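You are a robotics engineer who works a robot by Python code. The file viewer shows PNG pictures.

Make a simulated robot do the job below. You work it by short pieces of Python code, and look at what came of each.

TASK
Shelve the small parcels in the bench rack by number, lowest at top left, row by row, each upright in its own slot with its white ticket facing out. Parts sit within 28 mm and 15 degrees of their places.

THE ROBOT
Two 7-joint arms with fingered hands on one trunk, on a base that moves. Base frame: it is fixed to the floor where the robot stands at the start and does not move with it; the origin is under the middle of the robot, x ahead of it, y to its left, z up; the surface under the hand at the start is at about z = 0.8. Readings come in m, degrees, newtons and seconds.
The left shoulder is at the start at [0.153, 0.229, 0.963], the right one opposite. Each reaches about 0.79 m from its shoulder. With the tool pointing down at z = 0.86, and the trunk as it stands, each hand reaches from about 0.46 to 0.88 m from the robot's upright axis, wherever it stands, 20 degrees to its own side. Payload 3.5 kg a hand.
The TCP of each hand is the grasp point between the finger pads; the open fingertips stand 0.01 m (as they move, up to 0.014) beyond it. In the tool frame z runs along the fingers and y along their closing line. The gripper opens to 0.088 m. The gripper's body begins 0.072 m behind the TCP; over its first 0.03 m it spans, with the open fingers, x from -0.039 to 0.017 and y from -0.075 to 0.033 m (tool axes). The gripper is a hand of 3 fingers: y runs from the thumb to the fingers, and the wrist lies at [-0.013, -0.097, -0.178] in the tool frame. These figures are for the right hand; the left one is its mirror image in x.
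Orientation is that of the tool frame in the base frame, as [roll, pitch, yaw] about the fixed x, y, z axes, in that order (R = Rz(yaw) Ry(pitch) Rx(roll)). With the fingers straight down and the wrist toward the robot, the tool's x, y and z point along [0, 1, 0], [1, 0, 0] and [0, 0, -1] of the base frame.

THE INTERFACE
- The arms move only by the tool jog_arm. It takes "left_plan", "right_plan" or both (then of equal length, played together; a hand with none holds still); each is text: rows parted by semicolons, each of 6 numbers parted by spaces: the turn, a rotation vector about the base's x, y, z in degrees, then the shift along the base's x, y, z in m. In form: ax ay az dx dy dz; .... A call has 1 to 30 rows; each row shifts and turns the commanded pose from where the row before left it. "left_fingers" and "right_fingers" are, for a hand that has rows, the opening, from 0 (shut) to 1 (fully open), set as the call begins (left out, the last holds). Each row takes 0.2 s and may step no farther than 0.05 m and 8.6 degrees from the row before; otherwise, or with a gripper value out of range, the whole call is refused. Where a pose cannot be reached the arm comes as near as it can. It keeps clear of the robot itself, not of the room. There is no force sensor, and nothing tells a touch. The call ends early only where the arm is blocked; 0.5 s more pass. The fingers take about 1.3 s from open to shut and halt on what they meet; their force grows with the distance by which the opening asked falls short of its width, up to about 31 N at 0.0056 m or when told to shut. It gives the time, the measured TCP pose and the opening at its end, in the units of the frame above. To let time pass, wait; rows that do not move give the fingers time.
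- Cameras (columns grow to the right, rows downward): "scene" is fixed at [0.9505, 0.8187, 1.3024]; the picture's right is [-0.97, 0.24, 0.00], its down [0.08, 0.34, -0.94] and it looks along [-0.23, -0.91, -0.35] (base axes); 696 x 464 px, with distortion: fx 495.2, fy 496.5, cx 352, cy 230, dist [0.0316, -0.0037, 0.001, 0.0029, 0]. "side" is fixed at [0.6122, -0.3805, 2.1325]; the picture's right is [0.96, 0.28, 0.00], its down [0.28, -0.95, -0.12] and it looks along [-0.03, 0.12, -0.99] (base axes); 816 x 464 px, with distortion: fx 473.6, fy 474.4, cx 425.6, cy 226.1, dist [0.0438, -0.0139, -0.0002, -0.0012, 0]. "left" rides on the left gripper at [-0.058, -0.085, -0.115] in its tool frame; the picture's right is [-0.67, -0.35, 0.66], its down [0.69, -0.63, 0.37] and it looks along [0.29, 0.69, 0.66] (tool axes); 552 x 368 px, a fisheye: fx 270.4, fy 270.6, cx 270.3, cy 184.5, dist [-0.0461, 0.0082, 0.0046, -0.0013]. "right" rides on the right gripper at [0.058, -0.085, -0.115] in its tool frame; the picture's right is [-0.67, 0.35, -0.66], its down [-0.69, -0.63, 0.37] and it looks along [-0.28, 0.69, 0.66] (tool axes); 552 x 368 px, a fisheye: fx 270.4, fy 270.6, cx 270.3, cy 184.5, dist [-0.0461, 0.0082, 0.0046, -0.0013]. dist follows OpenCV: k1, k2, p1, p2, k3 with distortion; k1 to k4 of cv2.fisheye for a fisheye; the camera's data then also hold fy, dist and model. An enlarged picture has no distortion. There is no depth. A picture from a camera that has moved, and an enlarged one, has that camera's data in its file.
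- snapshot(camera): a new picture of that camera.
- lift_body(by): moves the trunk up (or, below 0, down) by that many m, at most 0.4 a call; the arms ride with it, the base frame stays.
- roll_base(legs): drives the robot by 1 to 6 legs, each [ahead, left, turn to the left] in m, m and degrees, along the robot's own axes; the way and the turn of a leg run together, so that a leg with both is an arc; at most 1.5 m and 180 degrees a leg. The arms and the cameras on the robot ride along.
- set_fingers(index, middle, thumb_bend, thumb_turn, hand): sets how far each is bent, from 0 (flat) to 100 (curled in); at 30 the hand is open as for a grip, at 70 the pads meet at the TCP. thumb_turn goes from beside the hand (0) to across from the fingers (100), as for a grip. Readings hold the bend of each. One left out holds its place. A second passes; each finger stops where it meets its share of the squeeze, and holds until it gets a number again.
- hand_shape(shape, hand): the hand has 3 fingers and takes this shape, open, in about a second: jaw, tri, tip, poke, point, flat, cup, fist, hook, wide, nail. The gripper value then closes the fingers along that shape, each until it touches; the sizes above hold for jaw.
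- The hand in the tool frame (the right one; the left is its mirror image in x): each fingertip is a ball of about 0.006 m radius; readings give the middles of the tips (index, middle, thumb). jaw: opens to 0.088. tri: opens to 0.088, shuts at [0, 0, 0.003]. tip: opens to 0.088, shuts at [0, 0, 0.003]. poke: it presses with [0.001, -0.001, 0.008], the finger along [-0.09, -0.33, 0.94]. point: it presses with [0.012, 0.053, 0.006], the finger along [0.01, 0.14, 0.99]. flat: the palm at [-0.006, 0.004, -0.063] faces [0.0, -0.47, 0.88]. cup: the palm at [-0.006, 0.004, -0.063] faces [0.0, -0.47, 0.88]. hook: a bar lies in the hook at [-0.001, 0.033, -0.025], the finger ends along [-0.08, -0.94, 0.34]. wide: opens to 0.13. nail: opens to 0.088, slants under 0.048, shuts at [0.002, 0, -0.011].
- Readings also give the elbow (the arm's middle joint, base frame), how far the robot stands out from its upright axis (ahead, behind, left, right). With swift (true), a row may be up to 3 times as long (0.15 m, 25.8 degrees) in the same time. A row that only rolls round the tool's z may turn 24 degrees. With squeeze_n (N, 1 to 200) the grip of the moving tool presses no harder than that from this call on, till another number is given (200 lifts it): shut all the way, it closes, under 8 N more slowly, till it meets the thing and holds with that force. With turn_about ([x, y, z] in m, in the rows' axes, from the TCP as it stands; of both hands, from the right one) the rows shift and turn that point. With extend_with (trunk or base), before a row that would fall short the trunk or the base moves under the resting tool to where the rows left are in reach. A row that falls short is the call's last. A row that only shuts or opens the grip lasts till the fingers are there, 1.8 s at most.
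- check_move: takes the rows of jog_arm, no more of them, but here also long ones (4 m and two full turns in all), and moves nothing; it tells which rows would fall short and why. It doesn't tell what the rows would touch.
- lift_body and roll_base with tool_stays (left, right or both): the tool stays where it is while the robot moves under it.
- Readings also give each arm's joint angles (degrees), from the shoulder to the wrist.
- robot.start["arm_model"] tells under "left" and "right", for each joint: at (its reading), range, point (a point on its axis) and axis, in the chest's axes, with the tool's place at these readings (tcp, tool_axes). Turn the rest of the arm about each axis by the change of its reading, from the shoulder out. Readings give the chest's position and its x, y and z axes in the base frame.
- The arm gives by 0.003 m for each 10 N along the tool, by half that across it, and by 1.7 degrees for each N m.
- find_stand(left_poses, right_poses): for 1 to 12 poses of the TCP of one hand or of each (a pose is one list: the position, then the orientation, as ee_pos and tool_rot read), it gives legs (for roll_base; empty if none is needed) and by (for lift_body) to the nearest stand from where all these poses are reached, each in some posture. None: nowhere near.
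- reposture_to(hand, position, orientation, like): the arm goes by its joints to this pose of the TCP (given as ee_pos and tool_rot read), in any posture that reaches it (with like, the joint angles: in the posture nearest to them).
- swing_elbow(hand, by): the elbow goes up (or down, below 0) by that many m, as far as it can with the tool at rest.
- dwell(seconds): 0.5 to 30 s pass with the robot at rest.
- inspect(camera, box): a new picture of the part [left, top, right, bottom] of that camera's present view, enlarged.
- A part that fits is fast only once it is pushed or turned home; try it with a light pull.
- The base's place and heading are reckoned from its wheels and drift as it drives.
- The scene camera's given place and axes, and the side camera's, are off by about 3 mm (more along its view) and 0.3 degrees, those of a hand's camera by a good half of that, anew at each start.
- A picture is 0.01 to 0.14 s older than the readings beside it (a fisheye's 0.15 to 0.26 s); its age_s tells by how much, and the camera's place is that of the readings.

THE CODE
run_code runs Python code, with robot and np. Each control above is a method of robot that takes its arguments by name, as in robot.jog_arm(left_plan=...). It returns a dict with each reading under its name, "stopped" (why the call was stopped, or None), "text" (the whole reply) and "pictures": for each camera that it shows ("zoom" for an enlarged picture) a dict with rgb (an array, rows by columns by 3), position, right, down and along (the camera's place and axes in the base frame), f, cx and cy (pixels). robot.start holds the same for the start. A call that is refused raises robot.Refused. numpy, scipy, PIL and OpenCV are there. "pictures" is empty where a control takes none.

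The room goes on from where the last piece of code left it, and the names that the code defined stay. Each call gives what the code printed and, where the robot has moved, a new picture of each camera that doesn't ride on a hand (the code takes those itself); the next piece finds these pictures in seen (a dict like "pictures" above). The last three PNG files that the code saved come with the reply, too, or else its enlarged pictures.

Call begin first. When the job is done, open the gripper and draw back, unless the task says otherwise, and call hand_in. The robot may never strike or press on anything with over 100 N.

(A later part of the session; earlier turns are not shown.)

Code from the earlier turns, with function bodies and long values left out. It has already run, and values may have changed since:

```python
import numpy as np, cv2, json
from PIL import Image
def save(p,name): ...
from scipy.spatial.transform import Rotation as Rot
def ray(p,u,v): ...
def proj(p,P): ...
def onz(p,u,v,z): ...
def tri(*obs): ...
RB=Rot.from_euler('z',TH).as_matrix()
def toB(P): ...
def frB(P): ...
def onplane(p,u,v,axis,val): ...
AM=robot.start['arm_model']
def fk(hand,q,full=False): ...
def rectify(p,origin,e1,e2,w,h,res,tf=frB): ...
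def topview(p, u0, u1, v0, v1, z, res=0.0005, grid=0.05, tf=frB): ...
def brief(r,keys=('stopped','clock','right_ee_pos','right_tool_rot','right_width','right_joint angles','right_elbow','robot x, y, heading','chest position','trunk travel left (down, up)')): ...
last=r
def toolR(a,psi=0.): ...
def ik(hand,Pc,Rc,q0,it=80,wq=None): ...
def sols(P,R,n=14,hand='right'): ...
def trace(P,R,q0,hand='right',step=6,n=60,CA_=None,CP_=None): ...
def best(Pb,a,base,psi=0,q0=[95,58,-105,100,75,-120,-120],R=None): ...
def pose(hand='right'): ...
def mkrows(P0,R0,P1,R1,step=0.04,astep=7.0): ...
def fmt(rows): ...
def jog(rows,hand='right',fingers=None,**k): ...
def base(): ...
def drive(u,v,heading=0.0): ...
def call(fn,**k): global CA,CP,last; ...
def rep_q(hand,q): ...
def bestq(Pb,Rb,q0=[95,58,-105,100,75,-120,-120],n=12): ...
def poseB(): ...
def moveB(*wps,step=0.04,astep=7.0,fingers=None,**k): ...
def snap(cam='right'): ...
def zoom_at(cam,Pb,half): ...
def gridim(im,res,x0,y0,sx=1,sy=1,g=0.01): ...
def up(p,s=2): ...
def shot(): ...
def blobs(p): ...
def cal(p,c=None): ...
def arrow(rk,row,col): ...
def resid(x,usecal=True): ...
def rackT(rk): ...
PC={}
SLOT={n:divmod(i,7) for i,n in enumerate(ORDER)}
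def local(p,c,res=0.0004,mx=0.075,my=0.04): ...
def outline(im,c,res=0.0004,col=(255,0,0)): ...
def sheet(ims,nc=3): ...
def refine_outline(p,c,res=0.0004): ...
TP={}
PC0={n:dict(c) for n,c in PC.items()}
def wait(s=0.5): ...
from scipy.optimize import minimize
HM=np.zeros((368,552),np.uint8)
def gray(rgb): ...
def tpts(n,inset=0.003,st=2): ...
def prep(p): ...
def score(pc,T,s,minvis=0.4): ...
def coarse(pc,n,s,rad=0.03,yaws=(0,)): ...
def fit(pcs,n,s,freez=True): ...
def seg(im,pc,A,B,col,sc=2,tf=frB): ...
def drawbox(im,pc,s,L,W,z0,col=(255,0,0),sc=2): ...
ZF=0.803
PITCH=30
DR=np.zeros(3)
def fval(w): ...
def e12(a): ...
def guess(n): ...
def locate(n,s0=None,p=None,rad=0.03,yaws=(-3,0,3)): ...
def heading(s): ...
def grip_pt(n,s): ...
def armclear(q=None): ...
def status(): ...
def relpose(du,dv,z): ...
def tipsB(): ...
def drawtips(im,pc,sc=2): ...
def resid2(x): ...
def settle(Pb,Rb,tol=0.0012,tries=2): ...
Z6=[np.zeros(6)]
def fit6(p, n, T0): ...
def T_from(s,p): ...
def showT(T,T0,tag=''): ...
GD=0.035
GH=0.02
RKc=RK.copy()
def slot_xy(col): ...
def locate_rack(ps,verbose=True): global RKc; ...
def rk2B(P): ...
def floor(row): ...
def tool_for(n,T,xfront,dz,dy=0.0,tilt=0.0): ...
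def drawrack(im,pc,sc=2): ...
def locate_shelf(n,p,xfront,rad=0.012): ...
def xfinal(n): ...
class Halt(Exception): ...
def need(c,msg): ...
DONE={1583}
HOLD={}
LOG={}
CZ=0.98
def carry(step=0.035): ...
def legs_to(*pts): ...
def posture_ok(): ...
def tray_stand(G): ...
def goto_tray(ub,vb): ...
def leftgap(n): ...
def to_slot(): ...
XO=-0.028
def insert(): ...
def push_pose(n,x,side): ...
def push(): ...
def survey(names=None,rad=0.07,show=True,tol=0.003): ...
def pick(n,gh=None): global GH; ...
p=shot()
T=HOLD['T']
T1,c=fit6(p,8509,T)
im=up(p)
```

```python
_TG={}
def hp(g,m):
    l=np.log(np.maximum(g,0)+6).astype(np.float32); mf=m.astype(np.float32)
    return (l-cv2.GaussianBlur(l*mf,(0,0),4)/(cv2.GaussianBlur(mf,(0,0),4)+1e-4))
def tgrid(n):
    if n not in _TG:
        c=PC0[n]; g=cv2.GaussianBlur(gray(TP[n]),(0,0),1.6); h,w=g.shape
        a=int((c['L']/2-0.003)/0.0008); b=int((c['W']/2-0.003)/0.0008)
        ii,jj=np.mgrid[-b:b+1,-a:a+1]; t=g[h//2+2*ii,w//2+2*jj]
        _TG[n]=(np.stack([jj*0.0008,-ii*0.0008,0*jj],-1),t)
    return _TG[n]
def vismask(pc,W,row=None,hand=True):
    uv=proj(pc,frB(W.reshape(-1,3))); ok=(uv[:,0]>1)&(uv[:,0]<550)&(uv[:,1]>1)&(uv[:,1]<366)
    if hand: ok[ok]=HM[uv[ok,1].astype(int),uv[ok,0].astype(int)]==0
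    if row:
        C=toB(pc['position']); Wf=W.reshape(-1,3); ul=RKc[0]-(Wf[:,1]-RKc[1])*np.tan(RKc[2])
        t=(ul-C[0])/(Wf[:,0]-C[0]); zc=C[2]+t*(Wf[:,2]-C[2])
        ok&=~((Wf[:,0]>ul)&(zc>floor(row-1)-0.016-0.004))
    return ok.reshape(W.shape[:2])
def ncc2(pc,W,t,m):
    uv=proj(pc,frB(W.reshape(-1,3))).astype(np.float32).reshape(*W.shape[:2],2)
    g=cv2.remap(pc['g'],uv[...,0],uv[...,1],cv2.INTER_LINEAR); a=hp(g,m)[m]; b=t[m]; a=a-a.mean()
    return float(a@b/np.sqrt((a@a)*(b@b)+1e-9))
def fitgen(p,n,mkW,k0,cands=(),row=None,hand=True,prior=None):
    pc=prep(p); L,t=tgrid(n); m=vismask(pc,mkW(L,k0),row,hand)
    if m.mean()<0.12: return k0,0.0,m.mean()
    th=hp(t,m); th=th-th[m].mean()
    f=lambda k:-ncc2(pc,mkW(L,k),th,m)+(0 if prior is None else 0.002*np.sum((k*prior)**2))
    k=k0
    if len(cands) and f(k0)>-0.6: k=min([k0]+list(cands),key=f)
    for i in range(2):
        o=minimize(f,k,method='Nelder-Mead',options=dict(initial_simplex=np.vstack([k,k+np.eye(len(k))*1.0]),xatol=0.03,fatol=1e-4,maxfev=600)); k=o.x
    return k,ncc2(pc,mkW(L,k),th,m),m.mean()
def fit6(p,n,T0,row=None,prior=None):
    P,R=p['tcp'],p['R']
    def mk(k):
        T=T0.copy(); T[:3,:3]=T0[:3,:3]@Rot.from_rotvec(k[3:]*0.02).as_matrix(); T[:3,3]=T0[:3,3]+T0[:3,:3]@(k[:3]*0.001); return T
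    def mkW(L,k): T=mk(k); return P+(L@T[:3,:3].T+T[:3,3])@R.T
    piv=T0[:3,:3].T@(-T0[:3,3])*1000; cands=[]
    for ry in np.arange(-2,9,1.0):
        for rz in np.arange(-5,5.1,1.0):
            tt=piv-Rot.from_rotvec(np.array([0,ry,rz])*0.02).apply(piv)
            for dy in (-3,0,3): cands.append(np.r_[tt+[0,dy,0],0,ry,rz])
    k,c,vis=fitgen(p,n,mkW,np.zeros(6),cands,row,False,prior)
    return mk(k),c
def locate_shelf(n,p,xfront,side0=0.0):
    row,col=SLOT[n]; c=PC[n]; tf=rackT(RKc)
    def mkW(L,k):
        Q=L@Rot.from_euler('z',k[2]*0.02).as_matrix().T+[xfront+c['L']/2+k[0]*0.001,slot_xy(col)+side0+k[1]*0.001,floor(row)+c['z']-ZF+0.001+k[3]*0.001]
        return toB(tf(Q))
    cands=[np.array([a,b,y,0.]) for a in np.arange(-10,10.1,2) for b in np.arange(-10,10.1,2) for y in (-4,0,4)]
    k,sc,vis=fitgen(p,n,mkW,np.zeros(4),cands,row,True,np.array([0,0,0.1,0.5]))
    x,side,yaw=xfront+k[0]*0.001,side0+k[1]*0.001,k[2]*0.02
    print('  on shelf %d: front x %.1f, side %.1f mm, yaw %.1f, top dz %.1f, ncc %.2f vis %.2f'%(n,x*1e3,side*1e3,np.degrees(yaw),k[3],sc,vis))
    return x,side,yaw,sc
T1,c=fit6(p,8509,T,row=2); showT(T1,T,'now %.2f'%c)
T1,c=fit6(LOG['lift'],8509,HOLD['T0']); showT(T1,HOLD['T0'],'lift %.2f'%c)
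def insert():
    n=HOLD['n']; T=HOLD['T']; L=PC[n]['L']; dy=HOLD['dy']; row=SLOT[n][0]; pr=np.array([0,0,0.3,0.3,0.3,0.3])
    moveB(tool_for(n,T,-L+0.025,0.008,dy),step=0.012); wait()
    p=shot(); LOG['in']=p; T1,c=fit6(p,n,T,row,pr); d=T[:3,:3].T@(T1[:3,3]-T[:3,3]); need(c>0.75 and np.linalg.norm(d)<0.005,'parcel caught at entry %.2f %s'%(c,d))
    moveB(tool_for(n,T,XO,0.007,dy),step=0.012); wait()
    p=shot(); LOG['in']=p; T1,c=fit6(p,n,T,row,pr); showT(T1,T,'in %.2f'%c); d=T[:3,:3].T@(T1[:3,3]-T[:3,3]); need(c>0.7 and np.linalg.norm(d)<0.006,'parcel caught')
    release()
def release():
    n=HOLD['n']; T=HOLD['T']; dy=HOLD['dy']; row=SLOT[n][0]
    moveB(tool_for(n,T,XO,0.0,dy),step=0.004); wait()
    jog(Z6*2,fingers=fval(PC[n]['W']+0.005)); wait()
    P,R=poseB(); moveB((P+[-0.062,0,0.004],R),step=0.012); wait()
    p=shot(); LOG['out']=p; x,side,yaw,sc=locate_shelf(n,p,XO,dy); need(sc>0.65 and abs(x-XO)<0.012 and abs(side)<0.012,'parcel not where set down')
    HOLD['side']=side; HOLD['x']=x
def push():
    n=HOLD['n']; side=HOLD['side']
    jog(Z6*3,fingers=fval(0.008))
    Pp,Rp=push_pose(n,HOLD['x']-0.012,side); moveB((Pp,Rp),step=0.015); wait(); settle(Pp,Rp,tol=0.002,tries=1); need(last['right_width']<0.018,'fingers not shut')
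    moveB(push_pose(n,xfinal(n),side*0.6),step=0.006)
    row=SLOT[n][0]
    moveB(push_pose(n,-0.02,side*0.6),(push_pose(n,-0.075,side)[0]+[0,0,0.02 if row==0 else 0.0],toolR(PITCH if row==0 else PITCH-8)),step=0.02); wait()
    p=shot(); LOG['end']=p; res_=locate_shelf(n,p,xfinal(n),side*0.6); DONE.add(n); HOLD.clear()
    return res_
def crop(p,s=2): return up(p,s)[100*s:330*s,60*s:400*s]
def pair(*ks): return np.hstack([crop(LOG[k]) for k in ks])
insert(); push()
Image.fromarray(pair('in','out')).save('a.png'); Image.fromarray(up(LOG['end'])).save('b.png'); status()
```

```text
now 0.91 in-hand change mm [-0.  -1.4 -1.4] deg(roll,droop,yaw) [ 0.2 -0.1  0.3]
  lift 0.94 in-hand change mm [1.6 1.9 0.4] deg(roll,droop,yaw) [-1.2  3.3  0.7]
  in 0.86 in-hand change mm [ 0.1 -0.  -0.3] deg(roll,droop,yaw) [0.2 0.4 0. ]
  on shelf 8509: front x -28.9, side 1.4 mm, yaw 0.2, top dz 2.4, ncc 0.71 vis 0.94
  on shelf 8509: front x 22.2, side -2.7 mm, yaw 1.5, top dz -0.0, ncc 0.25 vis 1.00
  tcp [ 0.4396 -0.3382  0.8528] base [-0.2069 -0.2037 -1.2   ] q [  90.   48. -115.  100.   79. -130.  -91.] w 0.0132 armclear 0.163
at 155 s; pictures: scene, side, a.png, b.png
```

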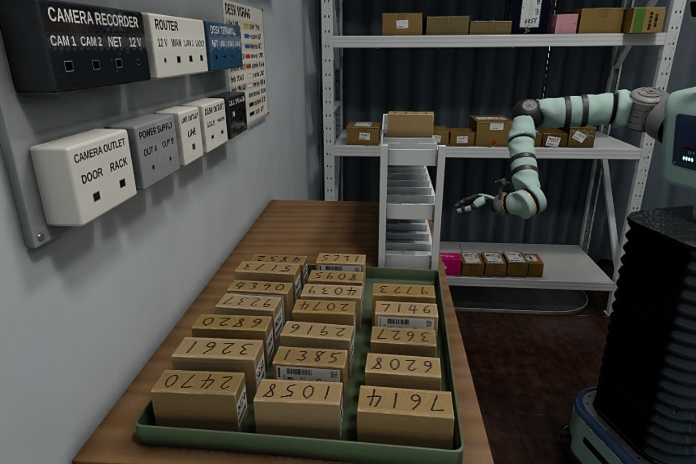

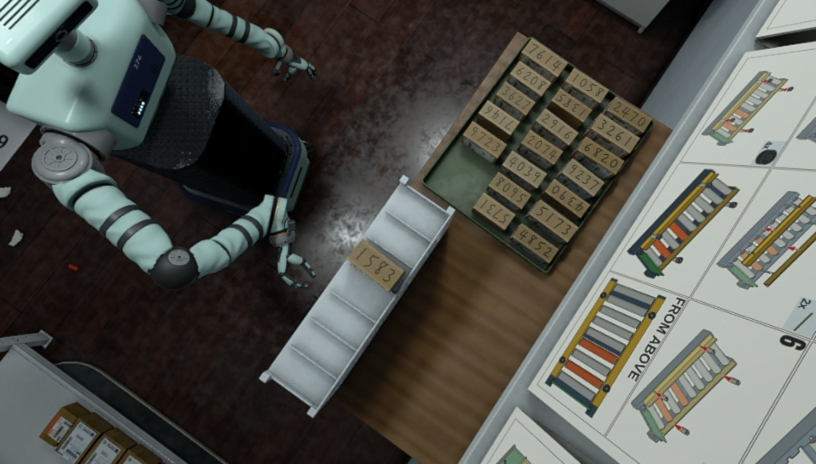

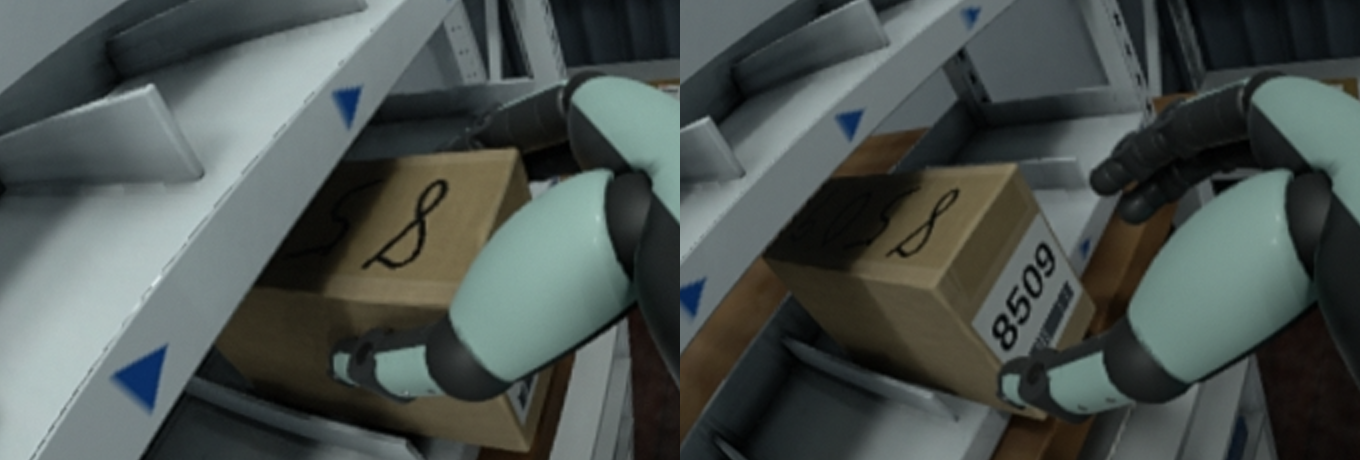

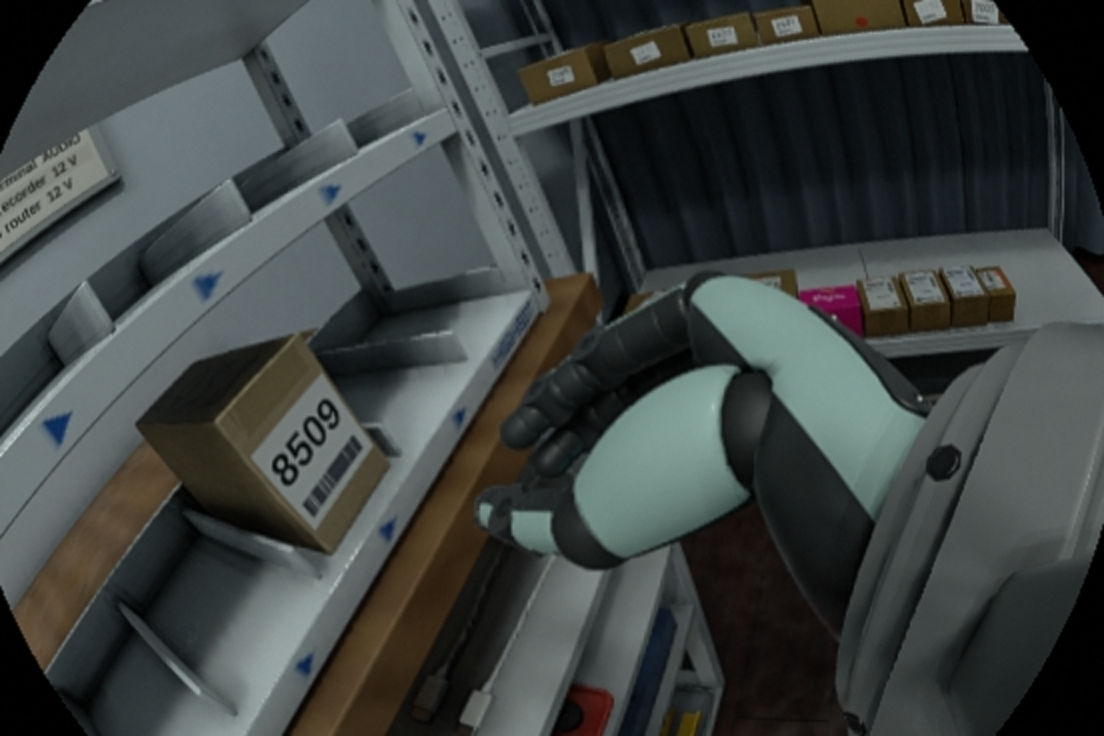

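```python
def setup(n):
    global GD,XO
    col=SLOT[n][1]
    GD=0.031 if col in(0,6) else 0.035
    XO={0:-0.032,6:-0.037}.get(col,-0.030)
def drawexp(im,p,names,sc=2):
    pc=cal(p)
    for n in names:
        row,col=SLOT[n]; c=PC[n]; C=rk2B((xfinal(n)+c['L']/2,slot_xy(col),floor(row)+c['z']-ZF+0.002))
        drawbox(im,pc,(C[0],C[1],RKc[2],C[2]),c['L'],c['W'],floor(row),sc=sc)
def release():
    n=HOLD['n']; T=HOLD['T']; dy=HOLD['dy']; row=SLOT[n][0]
    moveB(tool_for(n,T,XO,0.0,dy),step=0.004); wait()
    jog(Z6*2,fingers=fval(PC[n]['W']+0.005)); wait()
    P,R=poseB(); moveB((P+[-0.062,0,0.004],R),step=0.012); wait()
    p=shot(); LOG['out']=p; x,side,yaw,sc=locate_shelf(n,p,XO,dy); need(sc>0.5 and abs(x-XO)<0.012 and abs(side)<0.012,'parcel not where set down')
    HOLD['side']=side; HOLD['x']=x
def push():
    n=HOLD['n']; side=HOLD['side']; row=SLOT[n][0]
    jog(Z6*3,fingers=fval(0.008))
    Pp,Rp=push_pose(n,HOLD['x']-0.012,side); moveB((Pp,Rp),step=0.015); wait(); settle(Pp,Rp,tol=0.002,tries=1); need(last['right_width']<0.018,'fingers not shut')
    moveB(push_pose(n,xfinal(n),side*0.6),step=0.006)
    moveB(push_pose(n,-0.02,side*0.6),(push_pose(n,-0.075,side)[0]+[0,0,0.02 if row==0 else 0.005],toolR(PITCH if row==0 else PITCH-6)),step=0.02); wait()
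    p=shot(); LOG['end']=p; locate_rack([p])
    if row==0: locate_shelf(n,p,xfinal(n),side*0.6)
    im=up(p); drawexp(im,p,[n]); LOG['endim']=im; DONE.add(n); HOLD.clear()
def report(name='a.png'):
    Image.fromarray(np.vstack([pair('grip','in'),np.hstack([crop(LOG['out']),LOG['endim'][200:660,20:700]])])).save(name)
n=9723; setup(n); pick(n); to_slot()
T=HOLD['T']; moveB(tool_for(n,T,-PC[n]['L']+0.025,0.008,HOLD['dy']),step=0.012); moveB(tool_for(n,T,XO-0.015,0.007,HOLD['dy']),step=0.012); wait()
p=shot(); im=up(p); drawrack(im,cal(p)); Image.fromarray(im).save('a.png'); status()
```

```text
locate 9723: u 0.6132 v 0.2441 yaw -0.8 z 0.8767 (map z 0.8750) ncc 0.95 vis 1.00; off guess [-0.   5.8]
  locate 9723: u 0.6114 v 0.2452 yaw -0.7 z 0.8762 (map z 0.8750) ncc 0.95 vis 1.00; off guess [-1.8  1.1]
  locate 9723: u 0.6117 v 0.2444 yaw -0.7 z 0.8772 (map z 0.8750) ncc 0.97 vis 0.88; off guess [ 0.3 -0.8]
  gap 27.6; pre err [1.3 0.7 4.8] grip err [-0.8  3.6 -1.4] armclear 0.197
  lifted 0.94 w 0.0359 in-hand change mm [ 2.6 -0.3 -3.5] deg(roll,droop,yaw) [ 0.   3.2 -0.9]
  move error [-0.0043 -0.0019  0.0014] 0.14
  rack: 7 arrows rms 0.16 px; moved du -4.5 dv 0.9; now u 0.5203 v -0.2638 yaw 0.65 z 1.0628
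  move error [-0.0017 -0.0031 -0.0031] 0.32
  rack: 11 arrows rms 0.31 px; moved du -0.3 dv 0.1; now u 0.5200 v -0.2637 yaw 0.64 z 1.0631
  pre 0.26 in-hand change mm [ 5.5  2.7 -9.4] deg(roll,droop,yaw) [ 1.1 15.1  4.5]
Traceback (most recent call last):
  File "code43", line 30, in <module>
    n=9723; setup(n); pick(n); to_slot()
                               ~~~~~~~^^
  File "code37", line 71, in to_slot
    p2=shot(); k=locate_rack([p1,p2]); T,c=fit6(p2,n,T); showT(T,HOLD['T0'],'pre %.2f'%c); need(c>0.85,'parcel lost in hand')
                                                                                           ~~~~^^^^^^^^^^^^^^^^^^^^^^^^^^^^^^
  File "code37", line 4, in need
    if not c: raise Halt(msg)
              ^^^^^^^^^^^^^^^
Halt: parcel lost in hand
at 183 s; pictures: scene, side, 251_zoom.png
```

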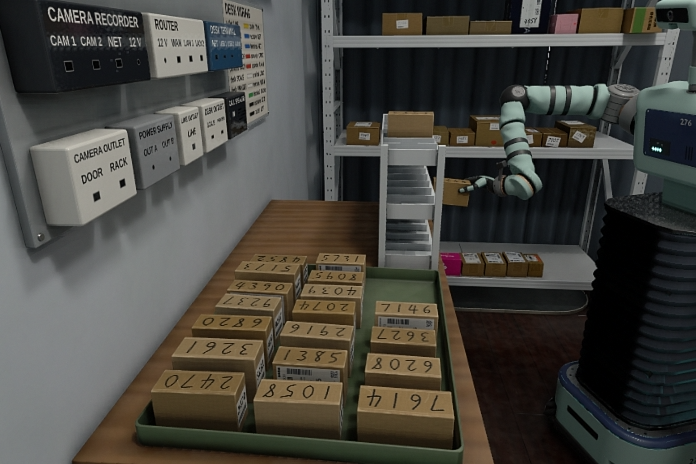

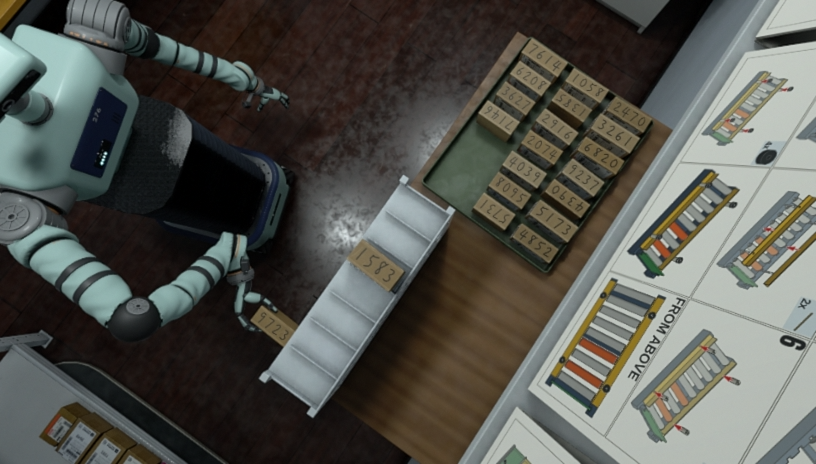

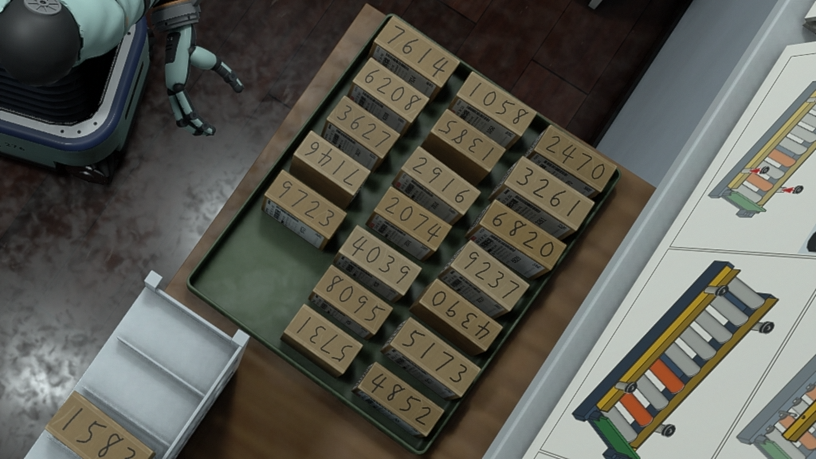

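```python
p=shot(); status(); print(last['right_fingertips'],last['right_bend'], last['right_tool_rot'])
T1,c=fit6(p,n,HOLD['T']); showT(T1,HOLD['T0'],'now %.2f'%c)
im=up(p); drawrack(im,cal(p)); Image.fromarray(im).save('a.png')
LOG['now']=p; Image.fromarray(pair('lift','now')).save('b.png'); save(zoom_at('scene',poseB()[0]+[0.03,0,-0.02],39),'c.png')
```

```text
tcp [ 0.4133 -0.4781  0.8766] base [-0.2061 -0.3553  1.2   ] q [  98.   48. -124.  108.   92. -138.  -73.] w 0.0358 armclear 0.19
[[0.0061, 0.0255, 0.003], [-0.009, 0.0266, 0.0028], [0.0005, -0.0258, 0.0033]] [52.0, 52.0, 55.0, 100.0] [-178.8, -72.4, -19.9]
  now 0.92 in-hand change mm [ 4.1  1.9 -1.8] deg(roll,droop,yaw) [ 0.1  7.8 -0.5]
at 183 s; pictures: a.png, b.png, c.png
```

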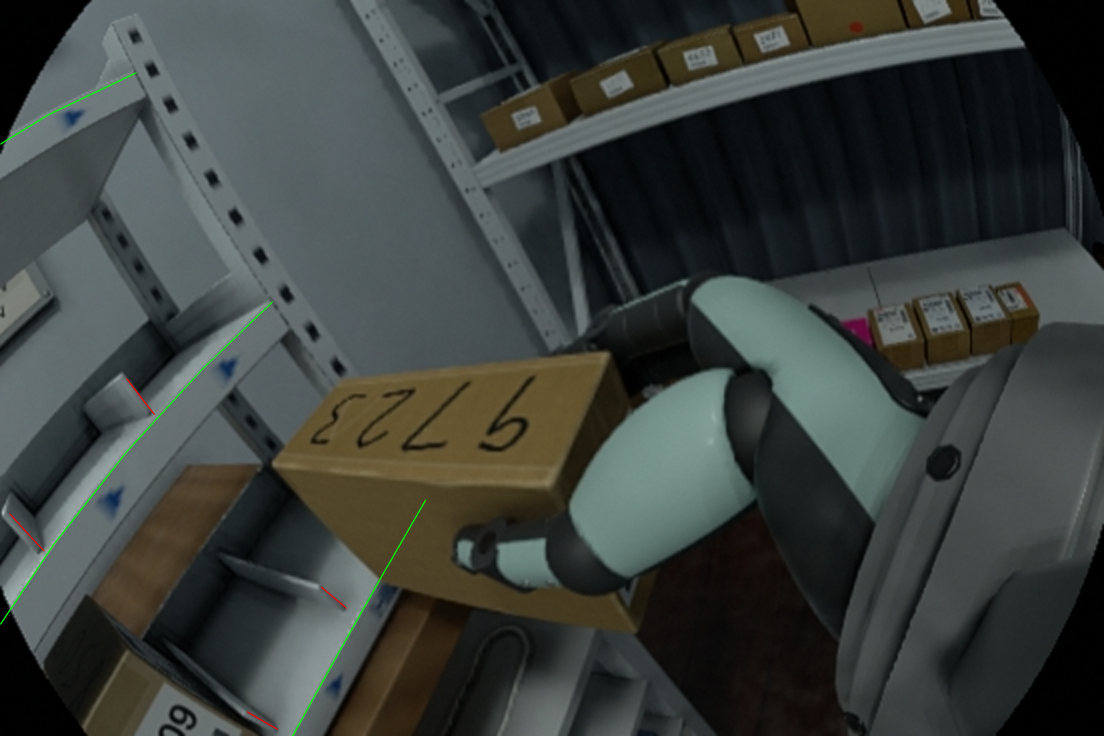

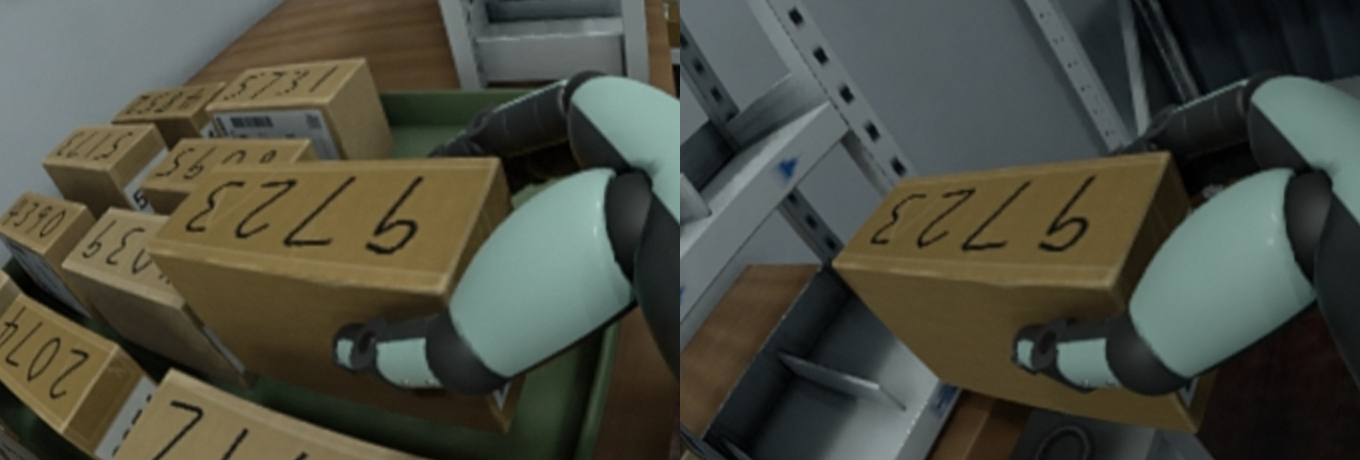

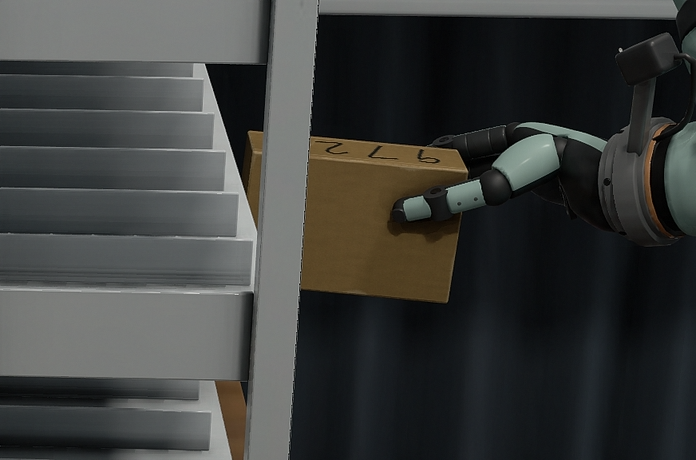

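```python
def fitgen(p,n,mkW,k0,cands=(),row=None,hand=True,prior=None,good=0.85):
    pc=prep(p); L,t=tgrid(n); m=vismask(pc,mkW(L,k0),row,hand)
    if m.mean()<0.12: return k0,0.0,m.mean()
    th=hp(t,m); th=th-th[m].mean()
    f=lambda k:-ncc2(pc,mkW(L,k),th,m)+(0 if prior is None else 0.002*np.sum((k*prior)**2))
    def opt(k):
        for i in range(2):
            o=minimize(f,k,method='Nelder-Mead',options=dict(initial_simplex=np.vstack([k,k+np.eye(len(k))*1.0]),xatol=0.03,fatol=1e-4,maxfev=500)); k=o.x
        return o.fun,k
    res_=[opt(k0)] if f(k0)<-0.45 or not len(cands) else []
    if len(cands) and (not res_ or res_[0][0]>-good):
        for k in sorted(cands,key=f)[:4]:
            res_.append(opt(k))
            if res_[-1][0]<-good: break
    k=min(res_,key=lambda x:x[0])[1]
    return k,ncc2(pc,mkW(L,k),th,m),m.mean()
def fit6(p,n,T0,row=None,prior=None):
    P,R=p['tcp'],p['R']
    def mk(k):
        T=T0.copy(); T[:3,:3]=T0[:3,:3]@Rot.from_rotvec(k[3:]*0.02).as_matrix(); T[:3,3]=T0[:3,3]+T0[:3,:3]@(k[:3]*0.001); return T
    def mkW(L,k): T=mk(k); return P+(L@T[:3,:3].T+T[:3,3])@R.T
    piv=T0[:3,:3].T@(-T0[:3,3])*1000; cands=[]
    for ry in np.arange(-2,9,1.0):
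        for rz in (-3,-1.5,0,1.5,3):
            tt=piv-Rot.from_rotvec(np.array([0,ry,rz])*0.02).apply(piv)
            for dy in (-3,0,3):
                for dx in (-1.5,0,1.5): cands.append(np.r_[tt+[dx,dy,0],0,ry,rz])
    k,c,vis=fitgen(p,n,mkW,np.zeros(6),cands,row,False,prior,0.85 if not row else 0.75)
    return mk(k),c
TRK=[]
_jog=jog
def jog(rows,hand='right',fingers=None,**k):
    P0=poseB()[0]; r=_jog(rows,hand,fingers,**k)
    TRK.append(('jog',toB(np.sum(rows,0)[3:]),poseB()[0]-P0,toB(last['chest position']))); return r
def wait(s=0.5):
    P0=poseB()[0]; r=call('dwell',seconds=s); TRK.append(('wait',np.zeros(3),poseB()[0]-P0,toB(last['chest position']))); return r
def showtrk():
    acc=np.zeros(3)
    for k,c,m,ch in TRK:
        acc+=m-c; print(k,'cmd',np.round(c*1e3,1),'err',np.round((m-c)*1e3,1),'acc',np.round(acc*1e3,1),'chest',np.round((ch-TRK[0][3])*1e3,1))
    TRK.clear()
def lineup(p1=None):
    n=HOLD['n']; T=HOLD['T']; L=PC[n]['L']; dy=HOLD['dy']
    p1=shot(); k=locate_rack([p1]); need(k and k>=3,'rack not found'); T,c=fit6(p1,n,T); need(c>0.85,'parcel lost in hand'); HOLD['T']=T
    Pi,Ri=tool_for(n,T,-L-0.022,0.008,dy); moveB((Pi,Ri),step=0.02); wait()
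    p2=shot(); k=locate_rack([p1,p2]); T,c=fit6(p2,n,T); showT(T,HOLD['T0'],'pre %.2f'%c); need(c>0.85,'parcel lost in hand')
    Pi,Ri=tool_for(n,T,-L-0.018,0.008,dy); e=settle(Pi,Ri,tol=0.002,tries=2); need(np.linalg.norm(e)<0.004,'not settled'); posture_ok()
    HOLD['T']=T; im=up(p2); drawrack(im,cal(p2)); LOG['pre']=im
def to_slot():
    n=HOLD['n']; T=HOLD['T']; L=PC[n]['L']; row,col=SLOT[n]
    dy=HOLD['dy']={0:-0.005,6:0.005}.get(col,0.0)
    Pi,Ri=tool_for(n,T,-L-0.022,0.008,dy); b=base()
    legs_to((-0.21,b[1]),(-0.21,Pi[1]+0.14)) if b[0]>-0.13 else legs_to((-0.21,b[1]-0.03),(-0.21,Pi[1]+0.14))
    moveB((relpose(0.585,-0.07 if col else -0.12,Pi[2]+0.005),toolR(PITCH-4)),step=0.03); wait(); posture_ok()
    lineup()
HOLD['T']=T1; lineup()
T=HOLD['T']; moveB(tool_for(n,T,-PC[n]['L']+0.025,0.008,HOLD['dy']),step=0.012); wait(); moveB(tool_for(n,T,XO-0.015,0.007,HOLD['dy']),step=0.012); wait()
p=shot(); T1,c=fit6(p,n,T,2,np.array([0,0,0.3,0.3,0.3,0.3])); showT(T1,T,'in %.2f'%c)
im=up(p); drawrack(im,cal(p)); Image.fromarray(im).save('a.png'); status(); showtrk()
```

```text
rack: 4 arrows rms 0.19 px; moved du -0.6 dv 0.1; now u 0.5194 v -0.2636 yaw 0.66 z 1.0635
  rack: 8 arrows rms 0.49 px; moved du 0.2 dv -0.6; now u 0.5196 v -0.2643 yaw 0.66 z 1.0634
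  pre 0.92 in-hand change mm [ 4.6  1.8 -2.1] deg(roll,droop,yaw) [-0.   8.2 -0.8]
  in 0.32 in-hand change mm [-0.9  3.1  0.6] deg(roll,droop,yaw) [-1.  -2.8 -1. ]
  tcp [ 0.4959 -0.4759  0.8768] base [-0.2061 -0.3553  1.3   ] q [  95.   50. -117.   91.   74. -117. -104.] w 0.0358 armclear 0.106
jog cmd [ 1.3  1.7 -0.6] err [0.3 0.6 1.3] acc [0.3 0.6 1.3] chest [0. 0. 0.]
wait cmd [0. 0. 0.] err [-0.1  0.2 -0.1] acc [0.3 0.8 1.2] chest [0.1 0.3 0. ]
jog cmd [ 3.6 -1.4 -1.2] err [0.1 1.3 1.1] acc [0.3 2.1 2.4] chest [0.1 0.3 0. ]
jog cmd [42.9 -0.8 -1.1] err [ 3.2 -1.3 -0.7] acc [3.6 0.8 1.7] chest [0.2 0.3 0. ]
wait cmd [0. 0. 0.] err [-0.1 -0.   0. ] acc [3.5 0.8 1.7] chest [0.3 0.3 0. ]
jog cmd [34.1  1.7 -0.3] err [-2.5  0.2  1.6] acc [0.9 1.  3.4] chest [0.4 0.2 0. ]
wait cmd [0. 0. 0.] err [-0.2 -0.1  0.2] acc [0.7 0.9 3.6] chest [0.4 0.3 0. ]
at 188 s; pictures: scene, side, a.png
```

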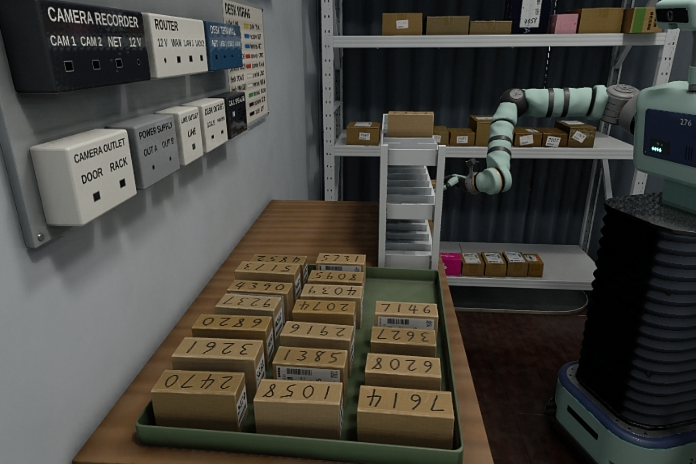

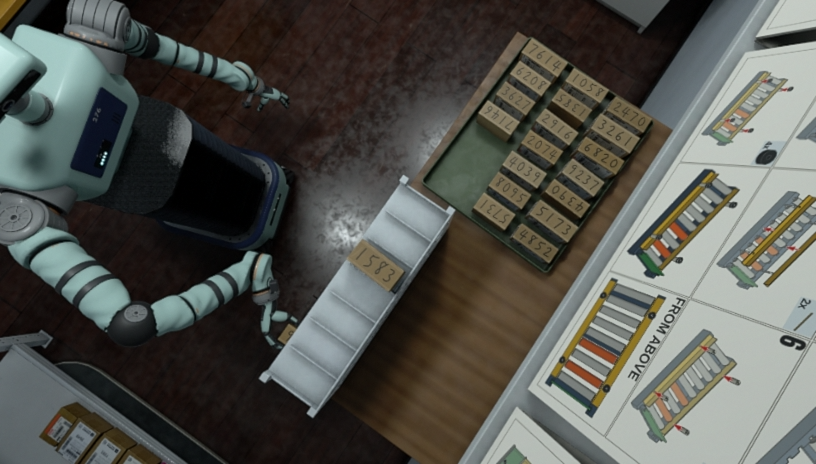

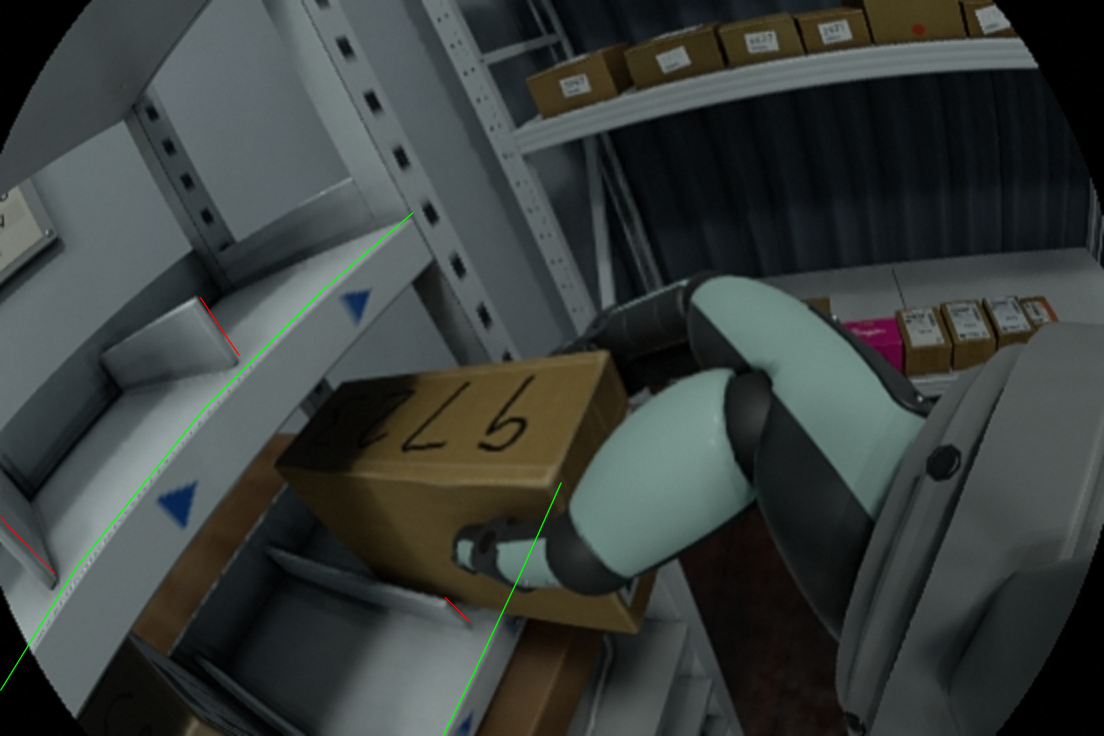

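```python
def vismask(pc,W,row=None,hand=True):
    uv=proj(pc,frB(W.reshape(-1,3))); ok=(uv[:,0]>1)&(uv[:,0]<550)&(uv[:,1]>1)&(uv[:,1]<366)
    if hand: ok[ok]=HM[uv[ok,1].astype(int),uv[ok,0].astype(int)]==0
    if row:
        Wf=W.reshape(-1,3); ul=RKc[0]-(Wf[:,1]-RKc[1])*np.tan(RKc[2]); ok&=Wf[:,0]<ul+0.002
    return ok.reshape(W.shape[:2])
PR=np.array([0.1,0.1,0.5,0.5,0.5,0.5])
T1,c=fit6(p,n,T,2,PR); showT(T1,T,'in %.2f'%c)
def check_in(tag,cmin=0.7):
    n=HOLD['n']; T=HOLD['T']; p=shot(); LOG['in']=p; T1,c=fit6(p,n,T,SLOT[n][0],PR); showT(T1,T,'%s %.2f'%(tag,c))
    d=T[:3,:3].T@(T1[:3,3]-T[:3,3]); need(c>cmin and abs(d[0])<0.004 and np.linalg.norm(d)<0.008,'parcel caught '+tag)
def insert():
    n=HOLD['n']; T=HOLD['T']; L=PC[n]['L']; dy=HOLD['dy']
    moveB(tool_for(n,T,-L+0.025,0.008,dy),step=0.012); wait(); check_in('entry')
    moveB(tool_for(n,T,XO,0.007,dy),step=0.012); wait(); check_in('in',0.6)
    release()
moveB(tool_for(n,T,XO,0.007,HOLD['dy']),step=0.008); wait(); check_in('in',0.6); release(); push(); report(); status(); showtrk()
```

```text
in 0.96 in-hand change mm [ 2.2  1.2 -3.8] deg(roll,droop,yaw) [-0.1 -0.3  0.7]
  in 0.97 in-hand change mm [ 0.7  2.4 -2.3] deg(roll,droop,yaw) [0.6 0.  1.1]
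  on shelf 9723: front x -33.6, side 5.5 mm, yaw 0.8, top dz 0.4, ncc 0.90 vis 0.34
  rack: 3 arrows rms 0.17 px; moved du 1.2 dv 1.2; now u 0.5208 v -0.2631 yaw 0.68 z 1.0622
  tcp [ 0.4362 -0.4781  0.857 ] base [-0.2061 -0.3553  1.2   ] q [  93.   50. -118.  102.   83. -130.  -90.] w 0.014 armclear 0.163
jog cmd [17.7  0.  -1.8] err [-0.4  0.5 -1.1] acc [-0.4  0.5 -1.1] chest [0. 0. 0.]
wait cmd [0. 0. 0.] err [0.  0.  0.1] acc [-0.4  0.5 -1. ] chest [0. 0. 0.]
jog cmd [ 0.4 -0.5 -6. ] err [-0.1  0.8  1.7] acc [-0.5  1.2  0.8] chest [-1.  -0.3 -0.5]
wait cmd [0. 0. 0.] err [ 0.2  0.1 -0.1] acc [-0.3  1.3  0.7] chest [-1.  -0.3 -0.6]
jog cmd [0. 0. 0.] err [ 1.2 -1.1 -0.8] acc [ 0.9  0.2 -0.1] chest [1.1 0.2 0.4]
wait cmd [0. 0. 0.] err [0. 0. 0.] acc [ 0.9  0.2 -0.1] chest [1.1 0.2 0.4]
jog cmd [-62.  -0.   4.] err [ 0.2 -0.2 -0.7] acc [ 1.1  0.  -0.8] chest [0.8 0.1 0.4]
wait cmd [0. 0. 0.] err [-0.3  0.3 -0.5] acc [ 0.8  0.3 -1.3] chest [0.9 0.2 0.4]
jog cmd [0. 0. 0.] err [0.1 0.  0. ] acc [ 0.9  0.4 -1.3] chest [0.9 0.2 0.4]
jog cmd [ 11.9  -2.2 -19. ] err [-1.2  2.7  0.2] acc [-0.3  3.  -1.2] chest [1.1 0.1 0.4]
wait cmd [0. 0. 0.] err [-0.   0.1  0.2] acc [-0.3  3.1 -1. ] chest [1.  0.2 0.4]
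jog cmd [ 1.2 -2.7 -0.4] err [ 1.6 -1.9 -1.1] acc [ 1.3  1.2 -2.1] chest [1.  0.1 0.4]
jog cmd [53.9  0.3  1.1] err [-0.9 -1.2  1.3] acc [ 0.4 -0.  -0.8] chest [1.1 0.1 0.4]
jog cmd [-84.    2.5   3.7] err [ 0.6  0.6 -0.5] acc [ 1.   0.6 -1.3] chest [0.8 0.2 0.4]
wait cmd [0. 0. 0.] err [ 0.2 -0.2 -0.1] acc [ 1.2  0.4 -1.4] chest [0.8 0.2 0.4]
at 203 s; pictures: scene, side, a.png
```

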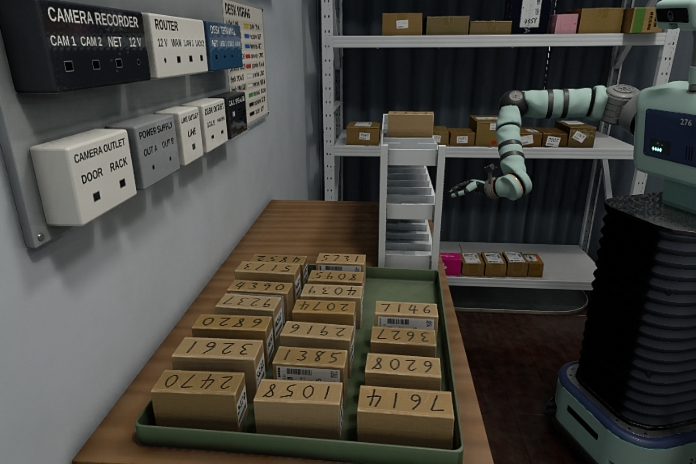

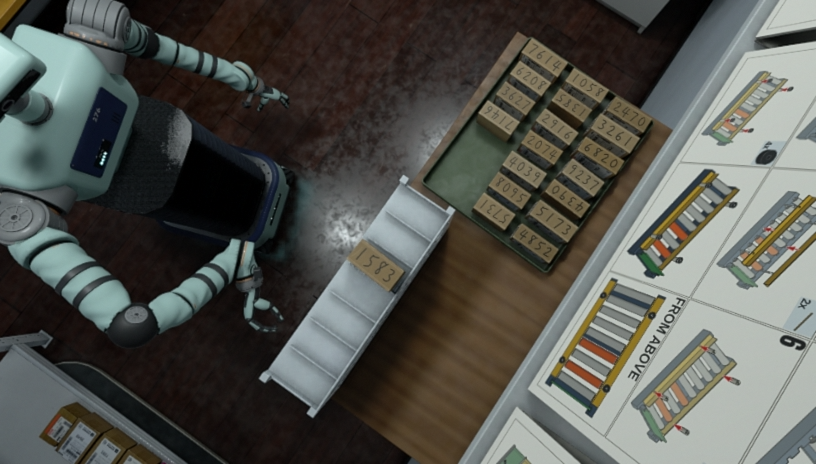

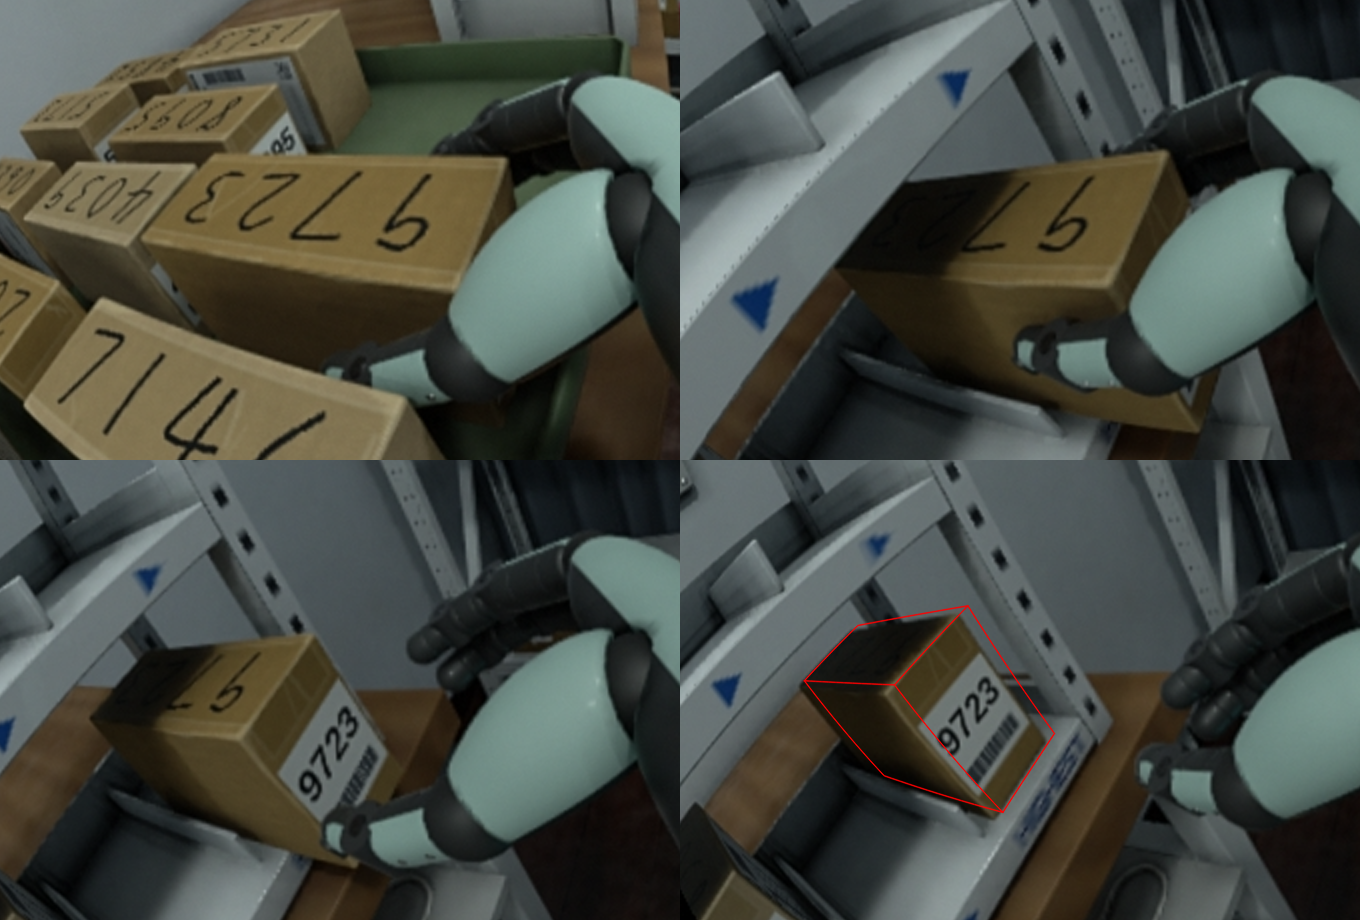

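```python
OFF=np.zeros(3)
def jog(rows,hand='right',fingers=None,**k):
    global OFF
    P0=pose()[0]; r=_jog(rows,hand,fingers,**k)
    OFF=0.65*(OFF+np.sum(rows,0)[3:]-(pose()[0]-P0))
    if np.linalg.norm(OFF)>0.006 or r.get('stopped'): OFF=np.zeros(3)
    return r
def wait(s=0.5): return call('dwell',seconds=s)
def moveB(*wps,step=0.04,astep=7.0,fingers=None,**k):
    P,R=pose(); P=P+OFF; rows=[]
    for Pb,Rb in wps:
        P1=frB(Pb); R1=R if Rb is None else RB@Rb
        rows+=mkrows(P,R,P1,R1,step,astep); P,R=P1,R1
    r=jog(rows,fingers=fingers,**k)
    Pn,Rn=pose(); e=toB(Pn-P); ea=np.degrees(np.linalg.norm(Rot.from_matrix(Rn@R.T).as_rotvec()))
    if np.linalg.norm(e)>0.005 or ea>1.5: print('  move error',e,round(ea,2))
    need(np.linalg.norm(e)<0.012 and ea<4,'move fell short')
    return r
b=base(); lim=np.array(AM['right']['range'])
def allsols(Pb,Rb,n=16):
    out=[]
    for q,el,m,i in sols(frB(Pb),RB@Rb,n):
        if any(np.abs(t[0]-q).max()<12 for tr in out for t in tr): continue
        tr=trace(frB(Pb),RB@Rb,q,step=10,n=25)
        if tr: out.append(tr)
    return out
for psi in (-30,0,45,90,135,180,210):
    print('psi',psi)
    for tr in allsols((b[0]+0.6,b[1]-0.1,0.9),toolR(90,psi)):
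        q,pts,m=max(tr,key=lambda x:x[2]); print('    ',q.round(0),'elbow',(toB(pts[3])-[b[0],b[1],0]).round(2),round(m),'q7 range',round(min(t[0][6] for t in tr)),round(max(t[0][6] for t in tr)))
```

```text
psi -30
     [  99.   50. -100.   68.  156. -138. -134.] elbow [ 0.45 -0.21  1.16] 8 q7 range -156 -113
     [116.  -8. 134.  68.   8. 103. -99.] elbow [0.36 0.03 1.16] 13 q7 range -155 -94
     [ 106.   48. -113.   68. -112.  126.  -53.] elbow [ 0.45 -0.2   1.19] 34 q7 range -74 -50
     [ 114.   -9.  130.   68. -103. -105.  145.] elbow [0.36 0.03 1.15] 14 q7 range 144 169
psi 0
     [  92.   55.  -86.   84.  137. -142. -149.] elbow [ 0.45 -0.25  1.14] 22 q7 range -171 -134
     [  65.  -13.   37.   83.  -13. -153.  134.] elbow [ 0.33 -0.02  0.95] 10 q7 range 115 144
     [ 124.  -14.  141.   83. -124.  -72.  109.] elbow [0.33 0.06 1.18] 6 q7 range 103 112
     [ 106.   54. -109.   84. -127.  121.  -65.] elbow [ 0.45 -0.22  1.2 ] 37 q7 range -86 -57
     [ 123.  -14.  140.   83.   16.   72. -111.] elbow [0.33 0.06 1.18] 7 q7 range -124 -107
psi 45
     [  47.   -3.   16.  104.   12. -145.   96.] elbow [ 0.31 -0.09  0.89] 19 q7 range 66 118
     [ 47.  -2.  14. 104.  76. 148. 159.] elbow [ 0.32 -0.1   0.89] 13 q7 range 152 166
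     [ 114.   63. -118.  105. -135.   93.  -76.] elbow [ 0.43 -0.26  1.23] 29 q7 range -96 -63
psi 90
     [ 114.   76. -121.  115. -143.   62.  -98.] elbow [ 0.4  -0.33  1.23] 21 q7 range -135 -80
     [-63. 144.  56. 106.  76. -57. 110.] elbow [ 0.38 -0.32  1.23] 3 q7 range 110 111
     [126. -18. 138. 115. -39. -57. -54.] elbow [0.31 0.07 1.18] 5 q7 range -59 -49
psi 135
     [ 120.   81. -133.  108.  -98.   20. -158.] elbow [ 0.38 -0.35  1.24] 14 q7 range -171 -156
     [  34.   43.    1.  106.   86. -107.   32.] elbow [ 0.35 -0.33  0.93] 38 q7 range -92 33
     [ 44.   8.  31. 107. 141. 145.  89.] elbow [ 0.33 -0.16  0.88] 19 q7 range 40 106
     [  34.   43.    2.  106.   86. -108.   32.] elbow [ 0.35 -0.32  0.93] 38 q7 range 21 33
     [  35.   55.   -8.  107. -148.   94.  157.] elbow [ 0.35 -0.36  0.97] 15 q7 range 143 169
psi 180
     [  51.   67.  -32.   87. -102.   86.  105.] elbow [ 0.39 -0.37  1.05] 57 q7 range 74 106
     [  43.   47.   -3.   87.  119. -116.  -11.] elbow [ 0.38 -0.32  0.97] 45 q7 range -58 10
     [110.   2. 124.  88.  64. 128.  -3.] elbow [ 0.4  -0.02  1.15] 23 q7 range -21 8
     [ 109.    1.  122.   88.  -21. -131.  -89.] elbow [ 0.4  -0.01  1.14] 24 q7 range -107 -55
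psi 210
     [  54.   46.  -10.   71.  140. -138.  -26.] elbow [ 0.41 -0.29  0.99] 24 q7 range -66 -10
     [ 116.   60. -144.   71. -157.  -76.  -97.] elbow [ 0.43 -0.26  1.23] 3 q7 range -97 -93
     [107.   7. 124.  72.  42. 141. -29.] elbow [ 0.42 -0.04  1.14] 23 q7 range -45 -13
     [ 79.  70. -74.  72. -75.  92.  63.] elbow [ 0.42 -0.33  1.13] 70 q7 range 40 65
at 203 s; pictures: none, as the robot has not moved
```

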